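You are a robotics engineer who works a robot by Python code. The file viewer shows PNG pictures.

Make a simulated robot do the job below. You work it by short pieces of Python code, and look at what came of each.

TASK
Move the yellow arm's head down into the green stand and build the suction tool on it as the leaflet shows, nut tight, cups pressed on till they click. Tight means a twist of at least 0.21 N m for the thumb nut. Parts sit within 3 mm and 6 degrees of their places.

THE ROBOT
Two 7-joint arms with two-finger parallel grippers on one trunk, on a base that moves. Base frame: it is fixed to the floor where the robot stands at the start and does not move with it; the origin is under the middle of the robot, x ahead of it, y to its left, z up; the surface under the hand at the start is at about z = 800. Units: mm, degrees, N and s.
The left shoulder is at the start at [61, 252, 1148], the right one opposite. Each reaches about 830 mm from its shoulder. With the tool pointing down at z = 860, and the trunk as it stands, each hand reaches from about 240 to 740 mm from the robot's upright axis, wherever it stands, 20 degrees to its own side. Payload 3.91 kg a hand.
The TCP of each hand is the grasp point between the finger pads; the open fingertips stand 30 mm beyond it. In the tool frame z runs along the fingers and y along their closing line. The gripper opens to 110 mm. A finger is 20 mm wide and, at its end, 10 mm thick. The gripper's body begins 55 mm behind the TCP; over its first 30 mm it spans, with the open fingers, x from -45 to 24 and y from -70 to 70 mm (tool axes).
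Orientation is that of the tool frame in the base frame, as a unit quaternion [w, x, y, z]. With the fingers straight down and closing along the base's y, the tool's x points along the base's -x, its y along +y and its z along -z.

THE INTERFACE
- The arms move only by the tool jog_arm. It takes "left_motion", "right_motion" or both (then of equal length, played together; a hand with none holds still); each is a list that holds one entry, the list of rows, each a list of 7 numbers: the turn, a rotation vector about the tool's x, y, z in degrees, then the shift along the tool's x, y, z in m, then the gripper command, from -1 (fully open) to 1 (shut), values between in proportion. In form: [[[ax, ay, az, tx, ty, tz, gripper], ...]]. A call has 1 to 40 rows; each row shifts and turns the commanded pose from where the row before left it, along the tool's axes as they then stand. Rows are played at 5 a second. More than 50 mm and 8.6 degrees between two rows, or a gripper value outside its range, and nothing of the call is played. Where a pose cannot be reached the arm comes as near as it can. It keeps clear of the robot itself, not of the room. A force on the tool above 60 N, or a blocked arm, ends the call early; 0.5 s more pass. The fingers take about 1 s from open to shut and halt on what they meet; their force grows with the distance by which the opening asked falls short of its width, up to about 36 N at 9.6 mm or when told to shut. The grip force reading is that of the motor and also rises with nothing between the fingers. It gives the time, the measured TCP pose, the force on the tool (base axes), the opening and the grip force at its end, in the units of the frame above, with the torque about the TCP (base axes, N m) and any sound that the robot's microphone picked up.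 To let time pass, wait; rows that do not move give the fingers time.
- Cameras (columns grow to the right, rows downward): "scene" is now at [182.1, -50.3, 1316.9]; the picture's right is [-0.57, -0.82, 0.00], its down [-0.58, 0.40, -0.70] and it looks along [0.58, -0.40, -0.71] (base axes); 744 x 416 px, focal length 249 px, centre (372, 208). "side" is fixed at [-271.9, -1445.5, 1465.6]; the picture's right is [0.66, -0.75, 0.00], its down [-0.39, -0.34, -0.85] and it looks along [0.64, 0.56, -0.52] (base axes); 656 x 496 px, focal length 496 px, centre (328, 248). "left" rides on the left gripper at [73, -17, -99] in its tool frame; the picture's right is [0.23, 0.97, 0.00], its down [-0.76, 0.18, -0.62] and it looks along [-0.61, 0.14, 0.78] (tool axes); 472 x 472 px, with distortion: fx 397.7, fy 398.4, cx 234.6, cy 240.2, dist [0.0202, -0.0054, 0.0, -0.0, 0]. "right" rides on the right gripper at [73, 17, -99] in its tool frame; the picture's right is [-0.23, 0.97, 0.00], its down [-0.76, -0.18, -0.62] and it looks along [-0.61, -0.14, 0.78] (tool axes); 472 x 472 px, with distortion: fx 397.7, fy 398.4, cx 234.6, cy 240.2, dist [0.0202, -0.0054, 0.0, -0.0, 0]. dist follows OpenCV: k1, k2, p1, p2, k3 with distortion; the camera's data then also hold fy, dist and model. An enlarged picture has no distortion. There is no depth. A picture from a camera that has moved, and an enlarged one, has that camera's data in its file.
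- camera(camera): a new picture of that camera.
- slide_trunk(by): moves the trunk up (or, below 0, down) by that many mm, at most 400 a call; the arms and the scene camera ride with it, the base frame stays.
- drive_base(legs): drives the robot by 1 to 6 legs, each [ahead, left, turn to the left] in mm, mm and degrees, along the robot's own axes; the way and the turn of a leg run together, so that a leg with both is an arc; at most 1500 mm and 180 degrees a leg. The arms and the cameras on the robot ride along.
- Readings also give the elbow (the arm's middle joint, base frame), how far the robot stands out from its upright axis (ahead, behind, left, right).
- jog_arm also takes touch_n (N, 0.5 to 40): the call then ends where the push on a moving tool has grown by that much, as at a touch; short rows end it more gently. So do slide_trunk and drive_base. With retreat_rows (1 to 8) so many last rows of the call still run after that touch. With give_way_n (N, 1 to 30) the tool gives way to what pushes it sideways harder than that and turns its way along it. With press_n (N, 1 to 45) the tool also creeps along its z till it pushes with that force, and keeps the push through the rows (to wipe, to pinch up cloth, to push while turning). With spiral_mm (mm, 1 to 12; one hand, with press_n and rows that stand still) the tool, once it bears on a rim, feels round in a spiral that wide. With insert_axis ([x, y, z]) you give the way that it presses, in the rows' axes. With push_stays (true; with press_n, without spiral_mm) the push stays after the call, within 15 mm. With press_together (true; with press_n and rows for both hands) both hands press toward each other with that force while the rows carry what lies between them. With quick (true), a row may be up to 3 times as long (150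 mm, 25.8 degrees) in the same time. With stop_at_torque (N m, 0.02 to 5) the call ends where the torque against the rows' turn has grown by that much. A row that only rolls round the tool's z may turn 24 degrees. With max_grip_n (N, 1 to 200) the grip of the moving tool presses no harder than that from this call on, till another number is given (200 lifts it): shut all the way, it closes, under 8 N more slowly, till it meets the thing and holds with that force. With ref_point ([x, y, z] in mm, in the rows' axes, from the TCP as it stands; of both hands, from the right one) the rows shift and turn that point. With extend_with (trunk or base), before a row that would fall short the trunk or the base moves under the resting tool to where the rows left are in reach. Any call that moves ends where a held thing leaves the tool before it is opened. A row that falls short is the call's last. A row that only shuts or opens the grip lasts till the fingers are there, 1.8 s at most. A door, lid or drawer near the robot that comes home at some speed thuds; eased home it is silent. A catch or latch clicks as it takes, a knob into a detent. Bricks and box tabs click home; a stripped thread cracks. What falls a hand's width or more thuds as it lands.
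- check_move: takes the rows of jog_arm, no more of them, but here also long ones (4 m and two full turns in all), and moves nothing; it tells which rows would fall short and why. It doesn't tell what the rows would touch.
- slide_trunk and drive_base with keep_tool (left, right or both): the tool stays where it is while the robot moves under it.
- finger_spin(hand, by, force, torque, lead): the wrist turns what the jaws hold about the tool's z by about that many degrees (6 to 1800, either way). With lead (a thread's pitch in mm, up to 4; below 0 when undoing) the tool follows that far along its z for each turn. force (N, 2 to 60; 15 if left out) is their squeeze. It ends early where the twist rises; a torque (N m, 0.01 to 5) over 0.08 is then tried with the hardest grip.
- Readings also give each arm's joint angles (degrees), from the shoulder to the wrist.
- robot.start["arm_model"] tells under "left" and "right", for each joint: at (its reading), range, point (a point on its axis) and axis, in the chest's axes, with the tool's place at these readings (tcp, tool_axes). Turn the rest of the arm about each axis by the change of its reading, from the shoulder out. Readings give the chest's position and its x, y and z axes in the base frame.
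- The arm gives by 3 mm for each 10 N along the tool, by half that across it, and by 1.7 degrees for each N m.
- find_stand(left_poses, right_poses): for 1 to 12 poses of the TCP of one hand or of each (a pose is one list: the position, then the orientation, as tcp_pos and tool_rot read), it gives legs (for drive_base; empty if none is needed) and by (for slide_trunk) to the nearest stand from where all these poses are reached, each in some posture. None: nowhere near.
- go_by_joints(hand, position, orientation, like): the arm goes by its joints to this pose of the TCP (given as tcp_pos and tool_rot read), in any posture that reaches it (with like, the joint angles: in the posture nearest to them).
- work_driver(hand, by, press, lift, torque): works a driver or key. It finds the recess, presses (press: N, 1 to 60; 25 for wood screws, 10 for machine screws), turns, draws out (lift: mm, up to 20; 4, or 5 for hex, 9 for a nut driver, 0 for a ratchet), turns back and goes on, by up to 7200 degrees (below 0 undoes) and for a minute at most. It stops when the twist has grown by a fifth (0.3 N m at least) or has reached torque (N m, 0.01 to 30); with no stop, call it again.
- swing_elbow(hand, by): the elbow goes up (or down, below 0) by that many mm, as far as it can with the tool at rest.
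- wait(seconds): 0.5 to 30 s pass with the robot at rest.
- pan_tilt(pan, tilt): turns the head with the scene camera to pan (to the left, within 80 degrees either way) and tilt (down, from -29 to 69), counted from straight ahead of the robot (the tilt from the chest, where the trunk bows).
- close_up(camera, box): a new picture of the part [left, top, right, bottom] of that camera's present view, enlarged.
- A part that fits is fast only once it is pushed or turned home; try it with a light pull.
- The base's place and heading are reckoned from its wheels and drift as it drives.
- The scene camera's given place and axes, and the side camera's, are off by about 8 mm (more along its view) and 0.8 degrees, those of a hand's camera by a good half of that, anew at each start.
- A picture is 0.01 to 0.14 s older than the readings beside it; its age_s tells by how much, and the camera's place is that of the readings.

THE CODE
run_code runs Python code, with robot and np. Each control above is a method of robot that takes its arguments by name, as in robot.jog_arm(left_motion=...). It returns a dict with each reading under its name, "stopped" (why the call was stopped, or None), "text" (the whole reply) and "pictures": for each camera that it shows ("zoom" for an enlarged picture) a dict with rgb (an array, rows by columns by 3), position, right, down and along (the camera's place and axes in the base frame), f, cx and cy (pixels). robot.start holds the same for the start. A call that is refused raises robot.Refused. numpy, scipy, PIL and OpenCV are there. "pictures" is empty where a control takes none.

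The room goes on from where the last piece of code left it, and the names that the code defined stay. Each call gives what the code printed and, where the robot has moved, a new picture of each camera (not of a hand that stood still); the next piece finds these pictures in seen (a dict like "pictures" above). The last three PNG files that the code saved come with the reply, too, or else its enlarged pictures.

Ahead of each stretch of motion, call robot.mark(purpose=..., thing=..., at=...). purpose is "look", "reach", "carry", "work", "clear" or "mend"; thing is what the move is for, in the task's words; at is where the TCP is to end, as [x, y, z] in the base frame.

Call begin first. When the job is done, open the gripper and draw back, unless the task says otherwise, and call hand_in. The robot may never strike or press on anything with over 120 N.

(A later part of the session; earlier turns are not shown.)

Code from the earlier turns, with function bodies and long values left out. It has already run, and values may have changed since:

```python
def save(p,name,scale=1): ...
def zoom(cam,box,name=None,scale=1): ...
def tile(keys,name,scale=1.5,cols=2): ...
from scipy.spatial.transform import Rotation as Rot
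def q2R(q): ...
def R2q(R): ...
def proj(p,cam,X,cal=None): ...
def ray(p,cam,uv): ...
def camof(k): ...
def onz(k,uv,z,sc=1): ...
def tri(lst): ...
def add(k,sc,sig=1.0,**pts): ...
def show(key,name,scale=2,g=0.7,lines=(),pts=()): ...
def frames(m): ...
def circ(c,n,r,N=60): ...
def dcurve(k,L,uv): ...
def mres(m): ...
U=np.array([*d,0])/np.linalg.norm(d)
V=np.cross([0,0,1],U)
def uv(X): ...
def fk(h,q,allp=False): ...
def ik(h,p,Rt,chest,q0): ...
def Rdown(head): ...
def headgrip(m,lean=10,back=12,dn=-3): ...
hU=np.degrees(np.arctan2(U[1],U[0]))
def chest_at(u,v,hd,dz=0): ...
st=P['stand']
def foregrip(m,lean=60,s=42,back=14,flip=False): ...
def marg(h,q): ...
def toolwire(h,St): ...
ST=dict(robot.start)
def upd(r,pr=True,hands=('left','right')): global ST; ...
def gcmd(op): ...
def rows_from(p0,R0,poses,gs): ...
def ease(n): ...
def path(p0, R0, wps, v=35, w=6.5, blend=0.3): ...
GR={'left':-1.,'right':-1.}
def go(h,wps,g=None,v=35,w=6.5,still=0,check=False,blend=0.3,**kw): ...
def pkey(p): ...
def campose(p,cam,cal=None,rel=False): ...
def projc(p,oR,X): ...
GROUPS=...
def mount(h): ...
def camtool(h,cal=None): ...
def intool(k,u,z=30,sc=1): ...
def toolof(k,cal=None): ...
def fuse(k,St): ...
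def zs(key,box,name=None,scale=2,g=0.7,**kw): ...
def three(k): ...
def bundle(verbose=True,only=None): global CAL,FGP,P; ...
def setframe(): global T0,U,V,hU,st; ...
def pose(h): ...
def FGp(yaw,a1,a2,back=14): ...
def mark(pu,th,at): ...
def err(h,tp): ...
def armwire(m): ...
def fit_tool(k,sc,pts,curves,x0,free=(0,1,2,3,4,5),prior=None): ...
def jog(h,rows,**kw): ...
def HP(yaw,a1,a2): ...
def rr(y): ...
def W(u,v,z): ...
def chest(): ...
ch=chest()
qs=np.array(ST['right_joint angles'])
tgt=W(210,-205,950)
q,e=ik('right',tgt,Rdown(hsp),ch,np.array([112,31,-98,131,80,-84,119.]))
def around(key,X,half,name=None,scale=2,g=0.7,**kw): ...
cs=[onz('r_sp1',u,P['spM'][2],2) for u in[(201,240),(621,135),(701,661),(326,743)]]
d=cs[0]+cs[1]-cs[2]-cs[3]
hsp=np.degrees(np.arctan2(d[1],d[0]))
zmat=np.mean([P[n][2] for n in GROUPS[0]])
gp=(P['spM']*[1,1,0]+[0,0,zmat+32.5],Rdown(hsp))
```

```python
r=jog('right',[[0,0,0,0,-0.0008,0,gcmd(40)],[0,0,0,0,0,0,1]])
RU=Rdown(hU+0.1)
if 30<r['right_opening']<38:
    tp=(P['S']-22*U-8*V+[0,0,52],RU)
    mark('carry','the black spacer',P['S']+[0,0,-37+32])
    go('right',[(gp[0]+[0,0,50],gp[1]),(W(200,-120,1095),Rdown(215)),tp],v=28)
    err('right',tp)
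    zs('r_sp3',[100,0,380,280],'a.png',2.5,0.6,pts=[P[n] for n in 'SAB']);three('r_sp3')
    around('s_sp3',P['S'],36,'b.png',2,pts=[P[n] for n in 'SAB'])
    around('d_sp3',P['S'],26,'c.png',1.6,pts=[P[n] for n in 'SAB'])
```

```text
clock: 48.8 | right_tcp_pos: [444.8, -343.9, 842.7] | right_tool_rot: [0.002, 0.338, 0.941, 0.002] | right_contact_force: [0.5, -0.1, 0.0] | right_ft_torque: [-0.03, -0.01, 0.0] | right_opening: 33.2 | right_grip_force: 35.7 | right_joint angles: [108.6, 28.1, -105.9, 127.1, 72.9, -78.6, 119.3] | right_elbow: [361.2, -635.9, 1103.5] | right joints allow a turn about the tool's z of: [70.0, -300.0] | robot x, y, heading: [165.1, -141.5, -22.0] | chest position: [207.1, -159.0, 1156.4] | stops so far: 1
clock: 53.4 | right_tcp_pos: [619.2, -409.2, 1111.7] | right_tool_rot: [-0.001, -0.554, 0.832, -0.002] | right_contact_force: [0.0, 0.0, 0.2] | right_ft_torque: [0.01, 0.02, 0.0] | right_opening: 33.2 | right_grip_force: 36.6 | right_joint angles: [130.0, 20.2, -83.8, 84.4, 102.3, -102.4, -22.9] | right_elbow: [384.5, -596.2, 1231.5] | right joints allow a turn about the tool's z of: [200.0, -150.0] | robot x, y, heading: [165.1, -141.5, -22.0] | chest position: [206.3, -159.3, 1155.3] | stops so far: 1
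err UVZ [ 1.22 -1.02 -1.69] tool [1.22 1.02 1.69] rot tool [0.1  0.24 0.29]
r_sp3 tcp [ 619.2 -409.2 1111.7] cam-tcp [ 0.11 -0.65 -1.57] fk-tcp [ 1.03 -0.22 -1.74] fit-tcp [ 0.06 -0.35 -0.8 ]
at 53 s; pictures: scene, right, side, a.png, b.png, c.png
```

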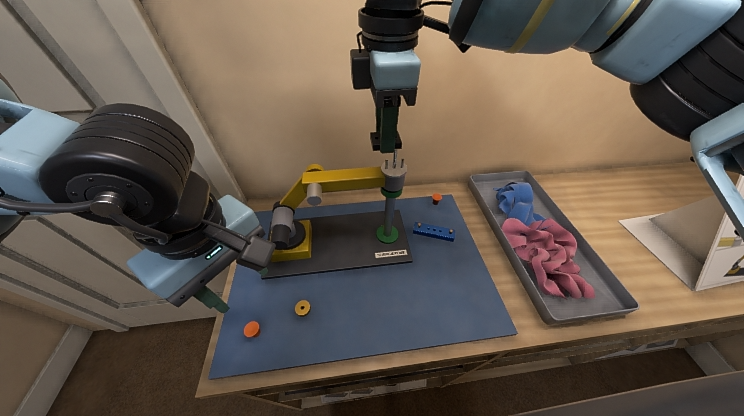

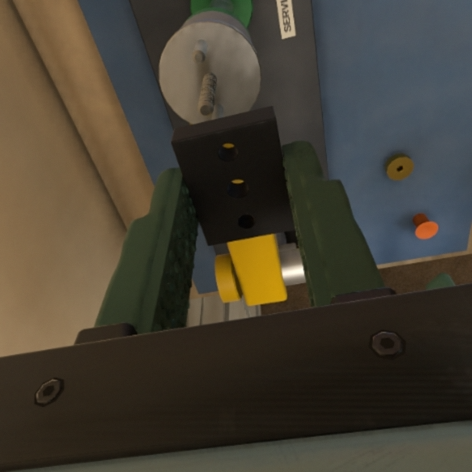

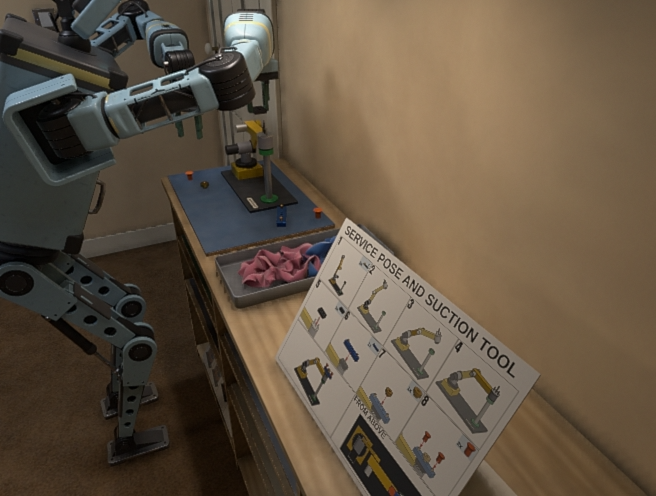

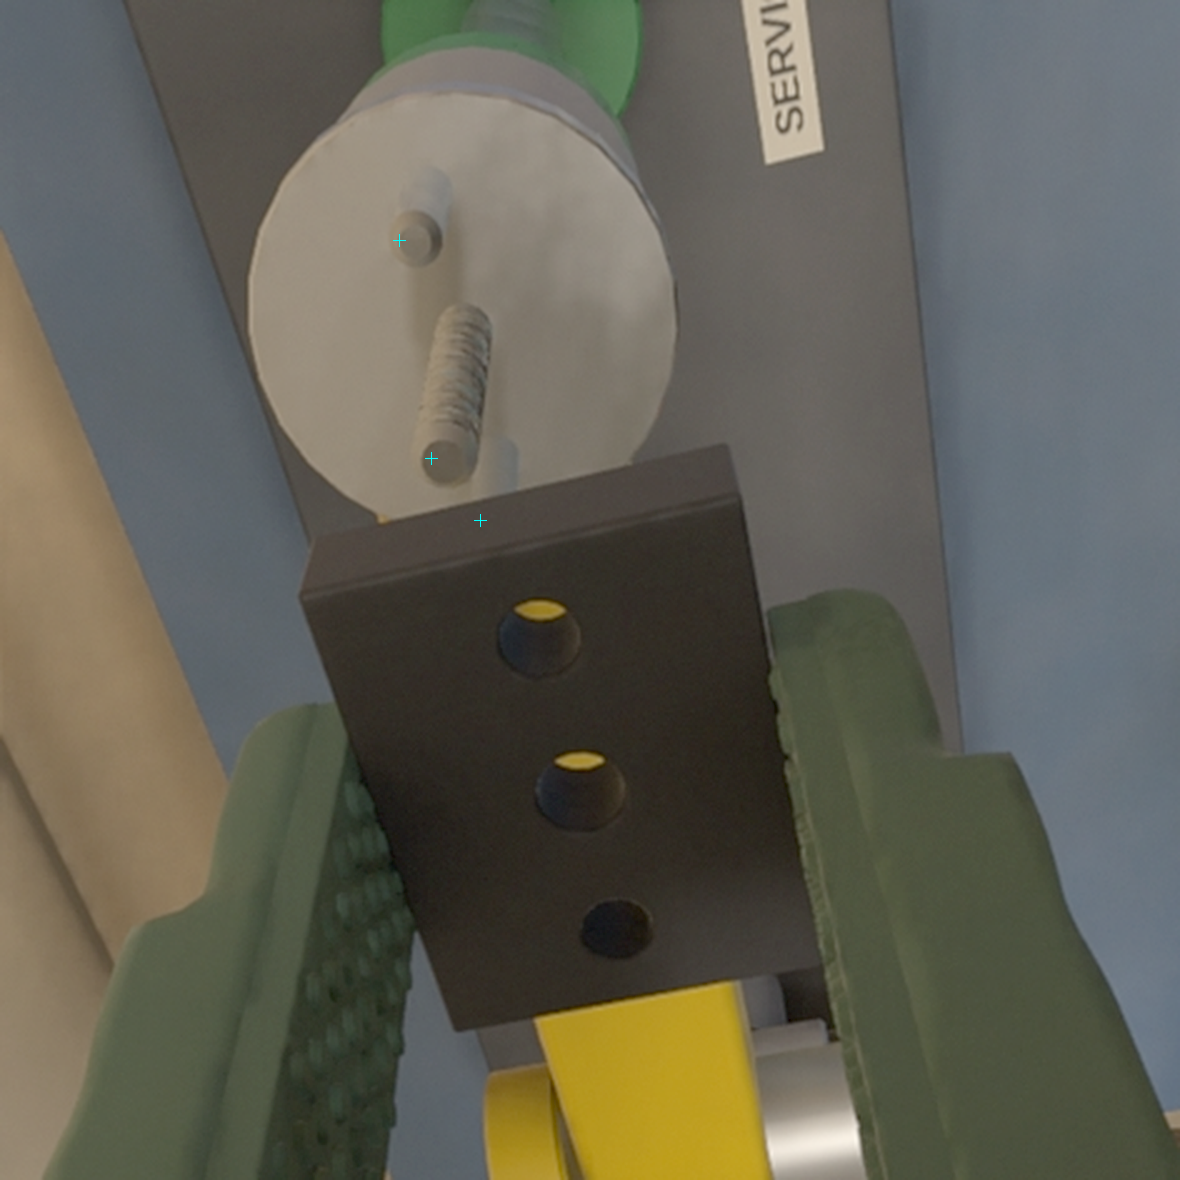

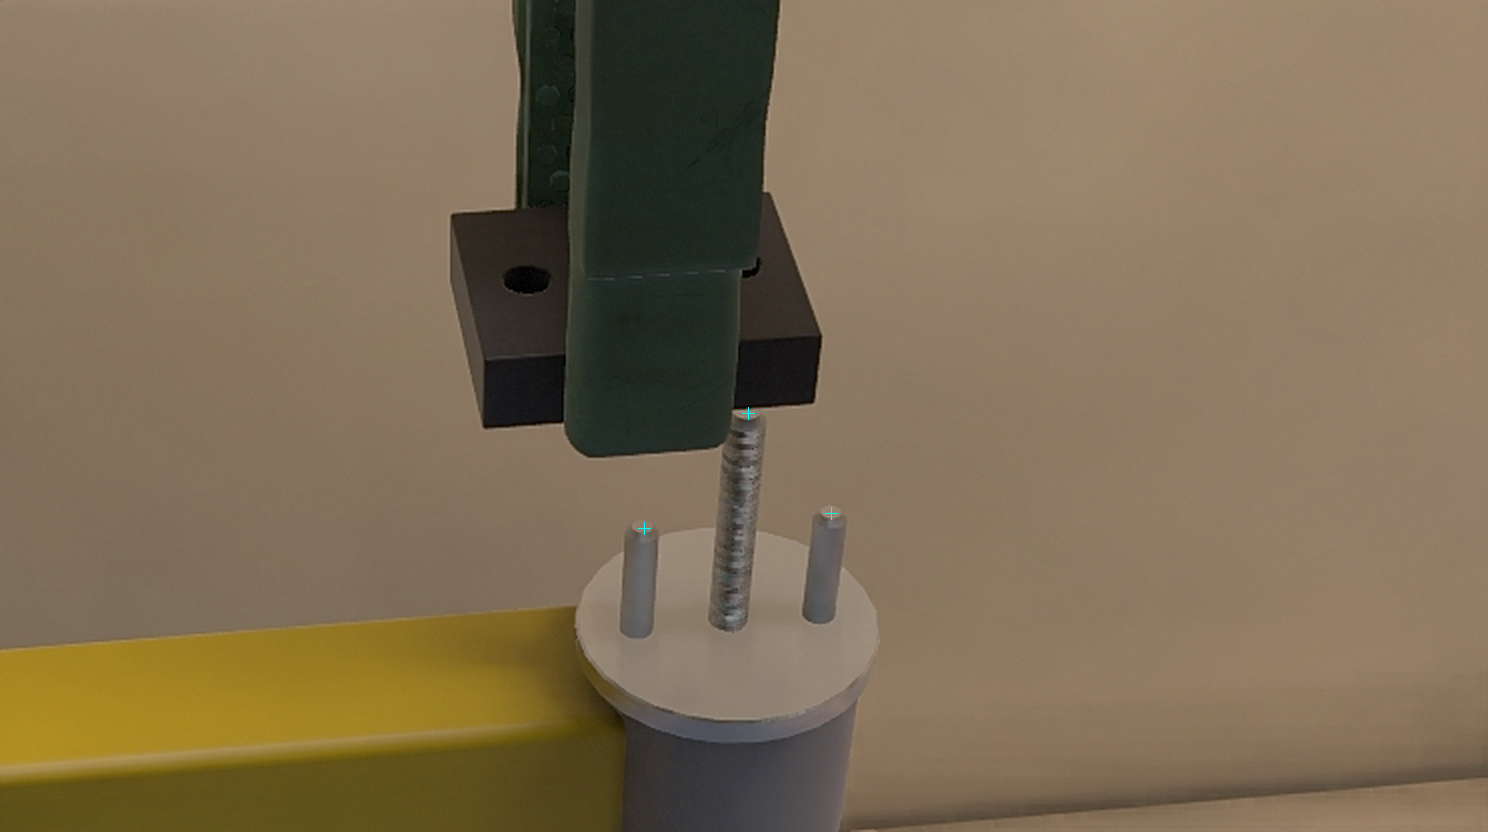

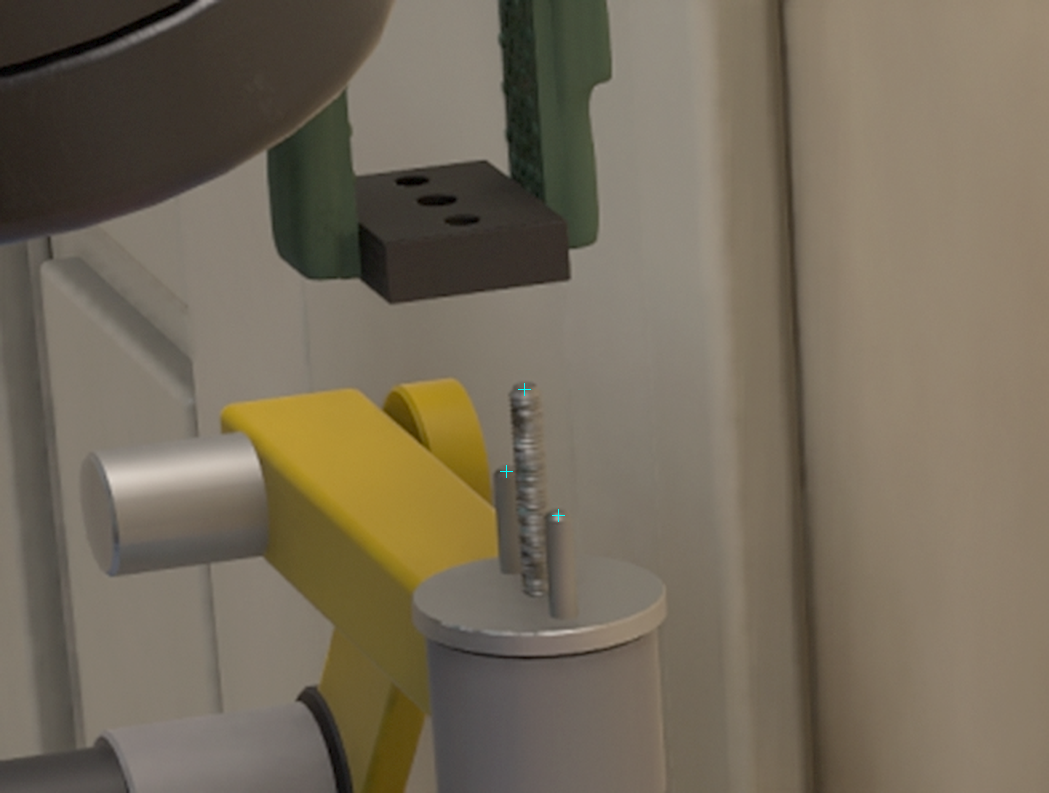

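```python
add('r_sp3',2.5,1.5,S=(448.5,461),A=(415,242),hA=(539,638),hM=(580.5,791),hB=(617,929),cFR=(300,598),cNR=(741,494),cFL=(455,1032))
add('s_sp3',2,1.5,S=(747,413),A=(830,513),B=(643,528),hB=(526.5,279.5),cFR=(769,193),cNR=(821,335),cFL=(450,214))
add('d_sp3',1.6,1.5,S=(524,387),A=(558,515),hA=(461.5,219),hM=(436,200),hB=(412,180.5),cFR=(566,221),cNR=(385,242),cFL=(486,160))
bundle(only=[])
for n in ['S','A','B','hA','hM','hB','cFR','cNR','cFL']: print(n,uv(P[n]))
p,R=toolof('r_sp3');three('r_sp3')
for n in ['S','A','B','hA','hM','hB','cFR','cNR','cFL']: print(n,R.T@(P[n]-p))
x=fit_tool('r_sp3',2.5,[((0,0,0),(448.5,461)),((14,0,19),(415,242))],[(circ([0,0,37],[0,0,1],22.8,200),[(248,305),(677,315),(445,94),(283,178),(300,460),(645,440),(620,160)])],[20,-8,50,0,0,0],prior=[9,9,9,.5,.5,.5])
print(np.degrees(Rot.from_matrix(RU.T@R).as_rotvec()))
```

```text
cost 78.76845593092534 186 [ 9.7  29.26  0.55] drift [-3.55 -2.04  0.67]
scene [-1.95  3.53  9.21 -0.62  0.58  0.  ] [0.99 1.03 0.95 0.1  0.1  0.08]
side [ 4.26  1.92 -1.58  0.07 -0.15 -0.28] [2.5  1.94 3.19 0.07 0.09 0.07]
left [ 2.42 -3.74 10.44 -0.01  0.17  0.3 ] [0.24 0.45 0.69 0.09 0.09 0.06]
right [-1.57  0.66  2.04 -0.06  0.03  0.16] [0.51 0.53 0.68 0.15 0.17 0.08]
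[]
S [ 218.26   -1.26 1061.01]
A [ 232.3    -0.92 1041.95]
B [ 204.47   -0.94 1041.95]
hA [ 213.57   -9.04 1090.87]
hM [ 199.55   -9.05 1090.69]
hB [ 185.13   -8.89 1090.43]
cFR [ 220.73    7.79 1090.33]
cNR [ 220.89  -25.87 1090.43]
cFL [ 177.19    7.89 1090.3 ]
r_sp3 tcp [ 619.2 -409.2 1111.7] cam-tcp [ 0.11 -0.65 -1.57] fk-tcp [ 1.03 -0.22 -1.74] fit-tcp [ 0.52 -0.78 -0.67]
S [20.16 -7.72 50.13]
A [34.12 -8.06 69.26]
B [ 6.29 -7.95 69.13]
hA [15.62  0.02 20.23]
hM [ 1.6   0.07 20.35]
hB [-12.81  -0.04  20.54]
cFR [ 22.73 -16.84  20.84]
cNR [23.   16.83 20.67]
cFL [-20.81 -16.79  20.67]
fit [20.49 -7.51 48.66  0.43  0.09 -0.08] res [-0.5  0.3  0.1 -0.6 -0.8 -0.8 -1.3  1.1  0.9 -0.4  1.8  0.1  0.1 -0.1  0.9  0.2 -0.2]
[0.12 0.26 0.29]
at 53 s; pictures: none, as the robot has not moved
```

```python
def rel(h,du,dv,dz,dyaw=0,n=4,g=None,zlate=True,tilt=(0,0),**kw):
    p,R=pose(h);pp=[]
    for t in ease(n):
        tz=t**1.6 if zlate else t
        pp.append((p+t*(du*U+dv*V)+[0,0,tz*dz],Rot.from_rotvec(np.radians(t*(tilt[0]*U+tilt[1]*V+np.array([0,0,dyaw])))).as_matrix()@R))
    return jog(h,rows_from(p,R,pp,GR[h] if g is None else g),**kw)
rel('right',18.95,7.85,-15,0.25,n=5)
def boxw(c,a,b,h,ax=None):
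    ax=U if ax is None else ax;ay=np.cross([0,0,1],ax);L=[]
    for z in(0,-h): L.append([c+i*a/2*ax+j*b/2*ay+[0,0,z] for i,j in[(1,1),(1,-1),(-1,-1),(-1,1),(1,1)]])
    return L
c=P['S']+[0,0,14.5]
around('s_sp4',P['S'],34,'b.png',2,pts=[P[n] for n in 'SAB']+[c],lines=boxw(c,43.7,33.7,12))
around('d_sp4',P['S'],22,'c.png',1.6,pts=[P[n] for n in 'SAB']+[c],lines=boxw(c,43.7,33.7,12))
zs('r_sp4',[100,0,380,280],'a.png',2.5,0.6)
```

```text
clock: 54.6 | right_tcp_pos: [619.8, -430.4, 1096.5] | right_tool_rot: [-0.002, -0.558, 0.83, -0.002] | right_contact_force: [-0.3, -0.3, -0.7] | right_ft_torque: [-0.02, 0.01, 0.02] | right_opening: 33.2 | right_grip_force: 36.4 | right_joint angles: [128.4, 22.8, -84.1, 85.3, 100.9, -101.8, -25.5] | right_elbow: [379.2, -608.6, 1220.0] | right joints allow a turn about the tool's z of: [200.0, -140.0] | robot x, y, heading: [165.1, -141.5, -22.0] | chest position: [206.2, -159.5, 1155.4] | stops so far: 1
at 55 s; pictures: scene, right, side, b.png, c.png, a.png
```

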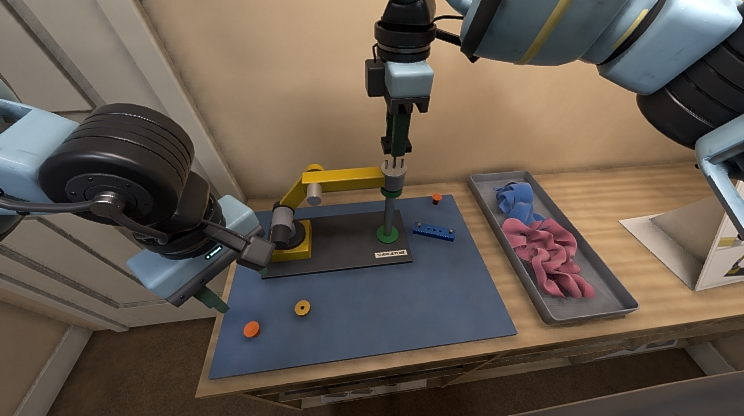

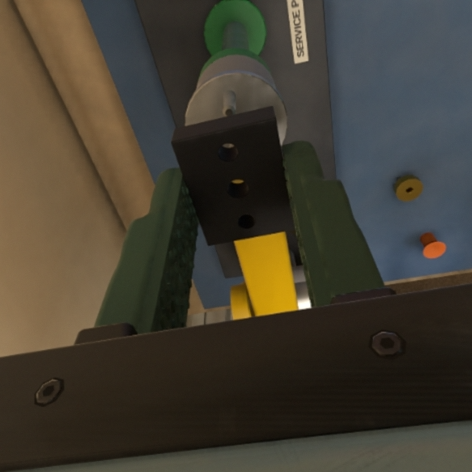

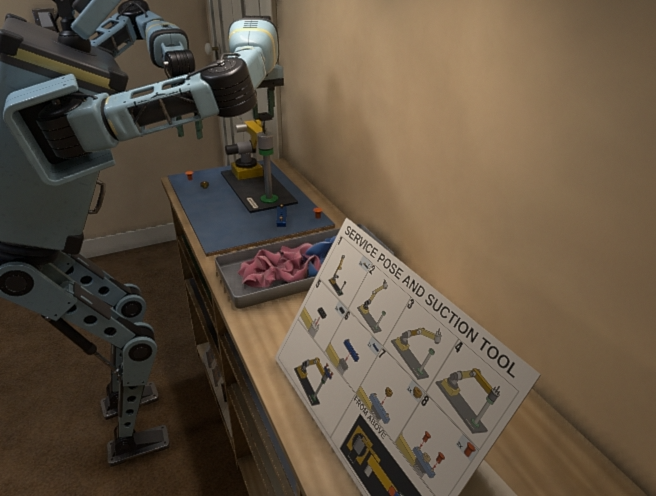

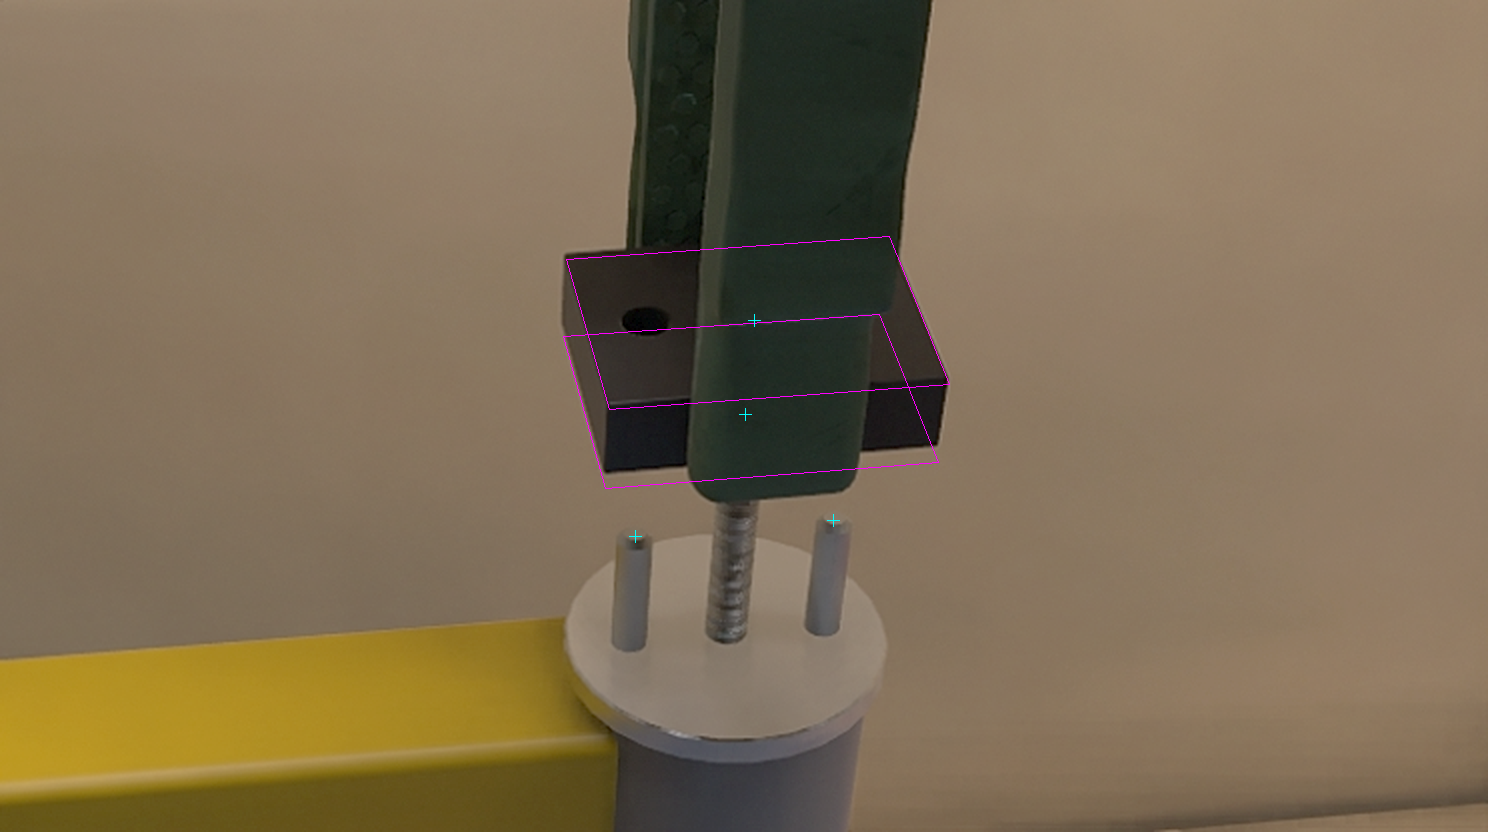

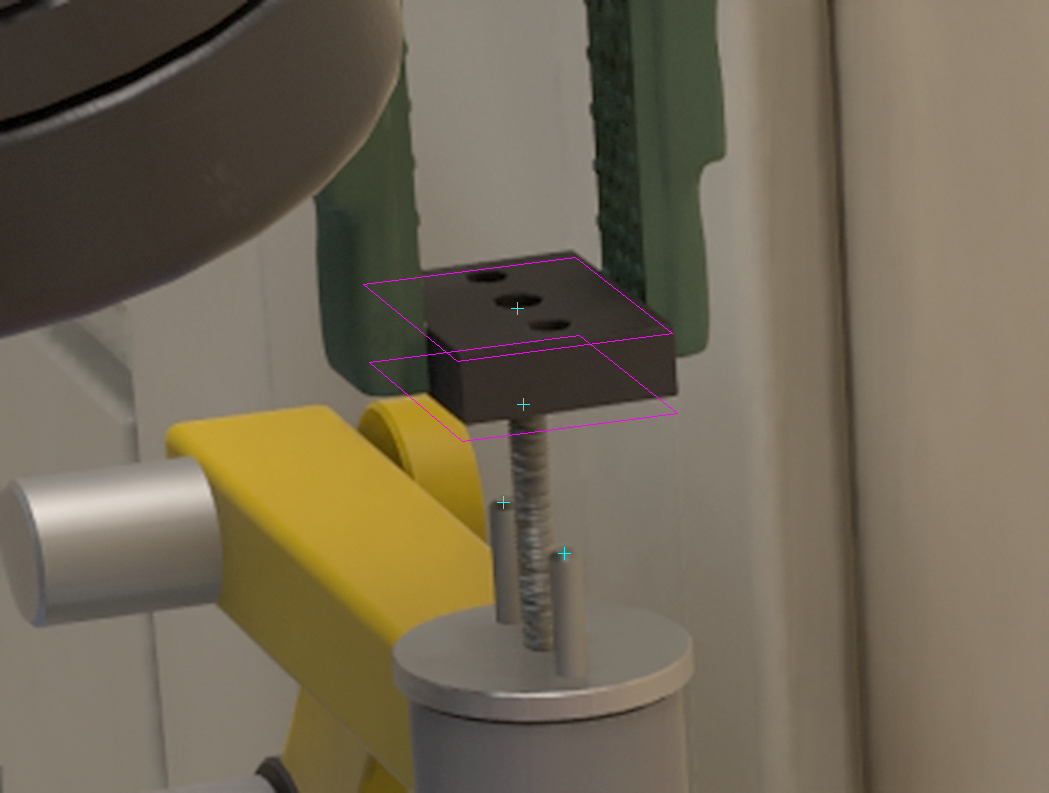

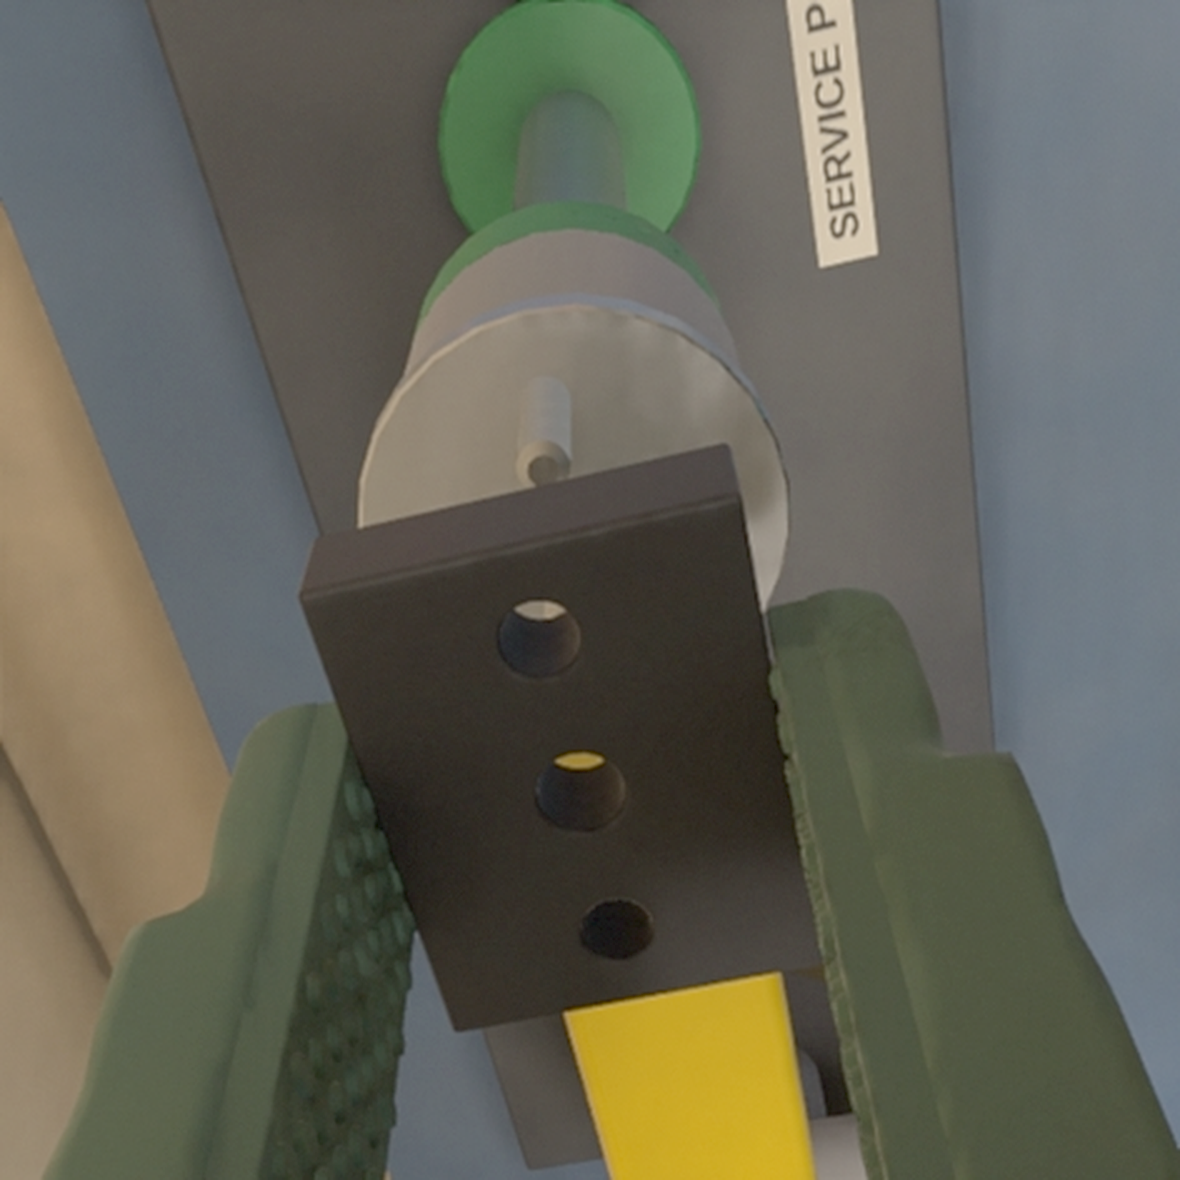

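```python
def down(h,steps,g=None,**kw):
    p,R=pose(h);pp=[(p-[0,0,z],R) for z in np.cumsum(steps)]
    r=jog(h,rows_from(p,R,pp,GR[h] if g is None else g),**kw);print('went down',(p-pose(h)[0])[2],'of',sum(steps));return r
r=down('right',[2,2,2,2,4,4,4,2,2,2,3,4,3,2,1.5,1,1,1,1,1],touch_n=6)
around('s_sp5',P['S']-[0,0,20],34,'b.png',2)
around('d_sp5',P['S']-[0,0,30],22,'c.png',1.6)
zs('r_sp5',[100,0,380,280],'a.png',2.5,0.6)
```

```text
clock: 58.8 | right_tcp_pos: [619.4, -430.4, 1055.4] | right_tool_rot: [-0.002, -0.558, 0.83, -0.002] | right_contact_force: [1.1, -0.6, 5.2] | right_ft_torque: [-0.02, 0.05, -0.01] | right_opening: 33.2 | right_grip_force: 35.6 | right_joint angles: [124.3, 23.9, -85.4, 88.2, 97.6, -98.5, -24.4] | right_elbow: [381.6, -616.2, 1194.7] | right joints allow a turn about the tool's z of: [200.0, -140.0] | robot x, y, heading: [165.1, -141.5, -22.0] | chest position: [206.1, -159.2, 1155.5] | stops so far: 1
went down 42.158721074906225 of 44.5
at 59 s; pictures: scene, right, side, b.png, c.png, a.png
```

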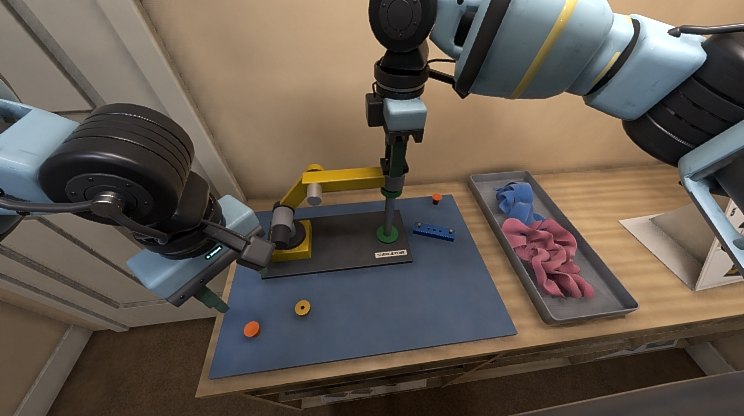

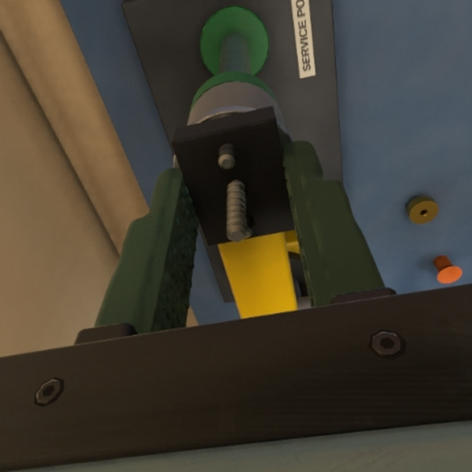

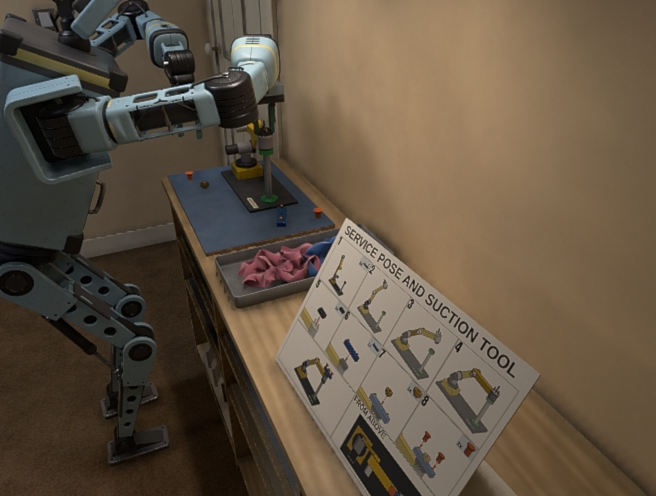

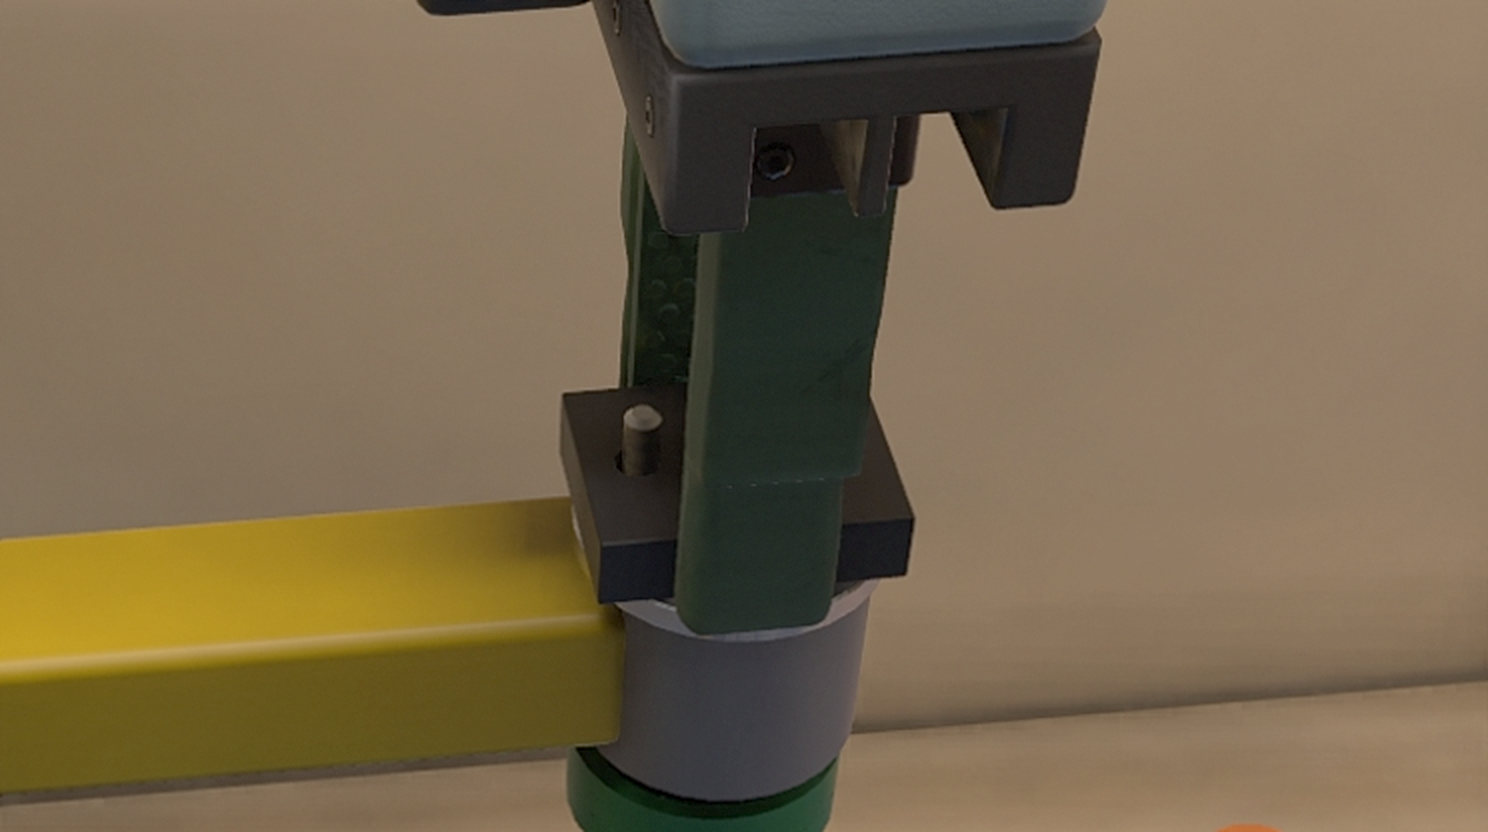

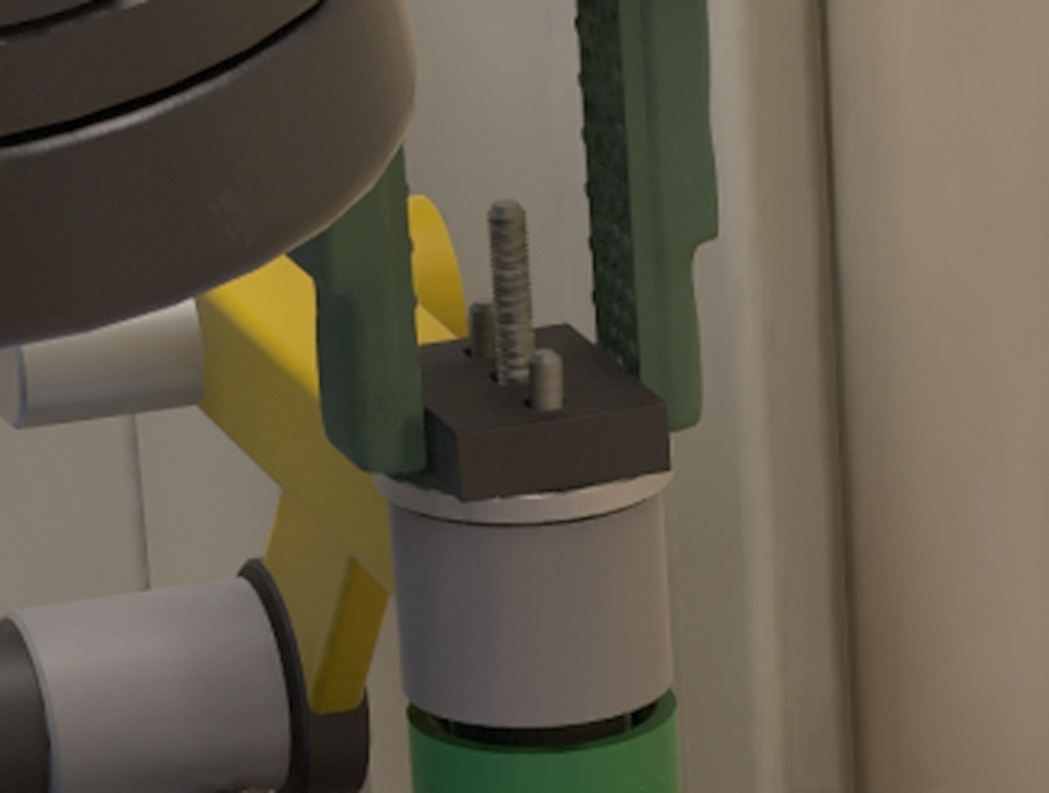

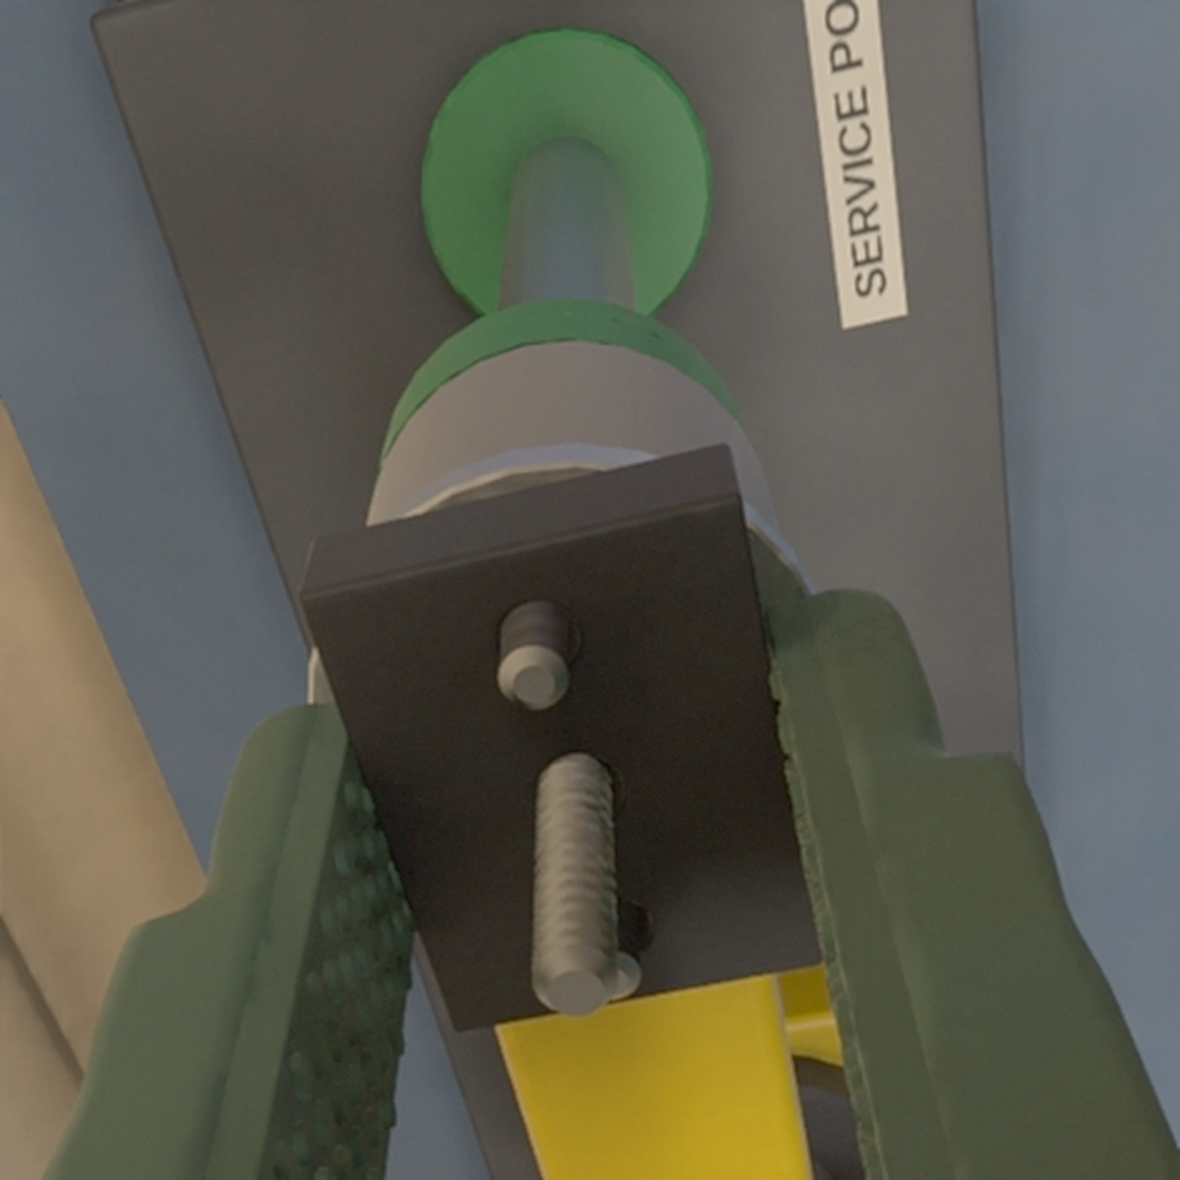

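```python
SPTCP=pose('right')
cs=[onz('s_p2',u,P['barM'][2],2) for u in[(558,411),(856,470),(853,535),(546,471)]];print([np.linalg.norm(cs[i]-cs[i-1]) for i in range(4)],np.mean(cs,0),P['barM'])
d=cs[1]+cs[2]-cs[0]-cs[3];hbar=np.degrees(np.arctan2(d[1],d[0]));print(hbar)
print('bar foot',tri([('s_p2',2,(842,561)),('d_parts',2,(823,741))]),tri([('s_p2',2,(853,535)),('d_parts',2,(821,706))]))
n1=tri([('s_p2',2,(589.5,429)),('d_parts',2,(860,575)),('r_all',2.5,(388,786))]);n2=tri([('s_p2',2,(826.5,477)),('d_parts',2,(856,668)),('r_all',2.5,(194,695))]);print(n1,n2,np.linalg.norm(n1[0]-n2[0]))
p,R=SPTCP
mark('clear','the black spacer',p+[0,0,42])
jog('right',[[0,0,0,0,0,-0.002,gcmd(42)],[0,0,0,0,0,0,gcmd(42)]])
gb=(P['barM']+[0,0,18.5],Rdown(hbar))
mark('reach','the blue bar',gb[0])
tp=(gb[0]+[0,0,42],gb[1])
go('right',[(p+[0,0,42]+10*U,R),(W(335,-4,1075),Rdown(hbar+6)),(W(333,-4,990),gb[1]),tp],v=28)
err('right',tp)
zs('r_b1',[60,0,400,340],'a.png',2.5,0.6,pts=[P[n] for n in['barM','barL','barR']]);three('r_b1')
around('s_b1',P['S']-[0,0,20],34,'b.png',2,pts=[P[n] for n in 'SAB'])
```

```text
[np.float64(25.156850440661984), np.float64(95.32518968943674), np.float64(25.764000686680102), np.float64(95.64531885612813)] [ 573.63 -533.56  826.93] [ 573.63 -533.77  826.93]
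-134.57097932712136
bar foot (array([ 531.22, -559.05,  812.28]), [0.29, 0.29]) (array([ 531.36, -559.  ,  826.43]), [0.21, 0.21])
(array([ 599.87, -507.55,  836.04]), [0.14, 0.08, 0.18]) (array([ 547.98, -560.22,  835.7 ]), [0.13, 0.09, 0.21]) 73.93995306210141
clock: 59.5 | right_tcp_pos: [619.6, -428.0, 1054.8] | right_tool_rot: [-0.003, -0.558, 0.83, -0.001] | right_contact_force: [-0.3, -0.5, -1.3] | right_ft_torque: [0.01, 0.03, 0.01] | right_opening: 42.2 | right_grip_force: 0.0 | right_joint angles: [124.3, 23.9, -85.4, 88.3, 97.6, -98.6, -24.3] | right_elbow: [377.6, -615.6, 1195.9] | right joints allow a turn about the tool's z of: [200.0, -140.0] | robot x, y, heading: [165.1, -141.5, -22.0] | chest position: [206.1, -159.3, 1155.4] | stops so far: 1
clock: 62.5 | right_tcp_pos: [573.7, -531.0, 887.1] | right_tool_rot: [0.002, -0.385, 0.923, 0.002] | right_contact_force: [0.1, 1.1, -0.4] | right_ft_torque: [0.01, -0.02, 0.03] | right_opening: 42.2 | right_grip_force: 0.0 | right_joint angles: [109.9, 40.9, -94.3, 96.8, 84.8, -82.4, -10.7] | right_elbow: [305.2, -682.5, 1121.8] | right joints allow a turn about the tool's z of: [180.0, -160.0] | robot x, y, heading: [165.1, -141.5, -22.0] | chest position: [205.8, -159.8, 1156.5] | stops so far: 1
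err UVZ [-1.51 -0.7  -1.01] tool [-1.14  1.21  1.01] rot tool [-0.12 -0.3   0.2 ]
r_b1 tcp [ 573.7 -531.   887.1] cam-tcp [-0.27 -2.21 -1.36] fk-tcp [-0.11 -2.45 -1.75] fit-tcp [-0.12 -1.14 -0.68]
at 63 s; pictures: scene, right, side, a.png, b.png
```

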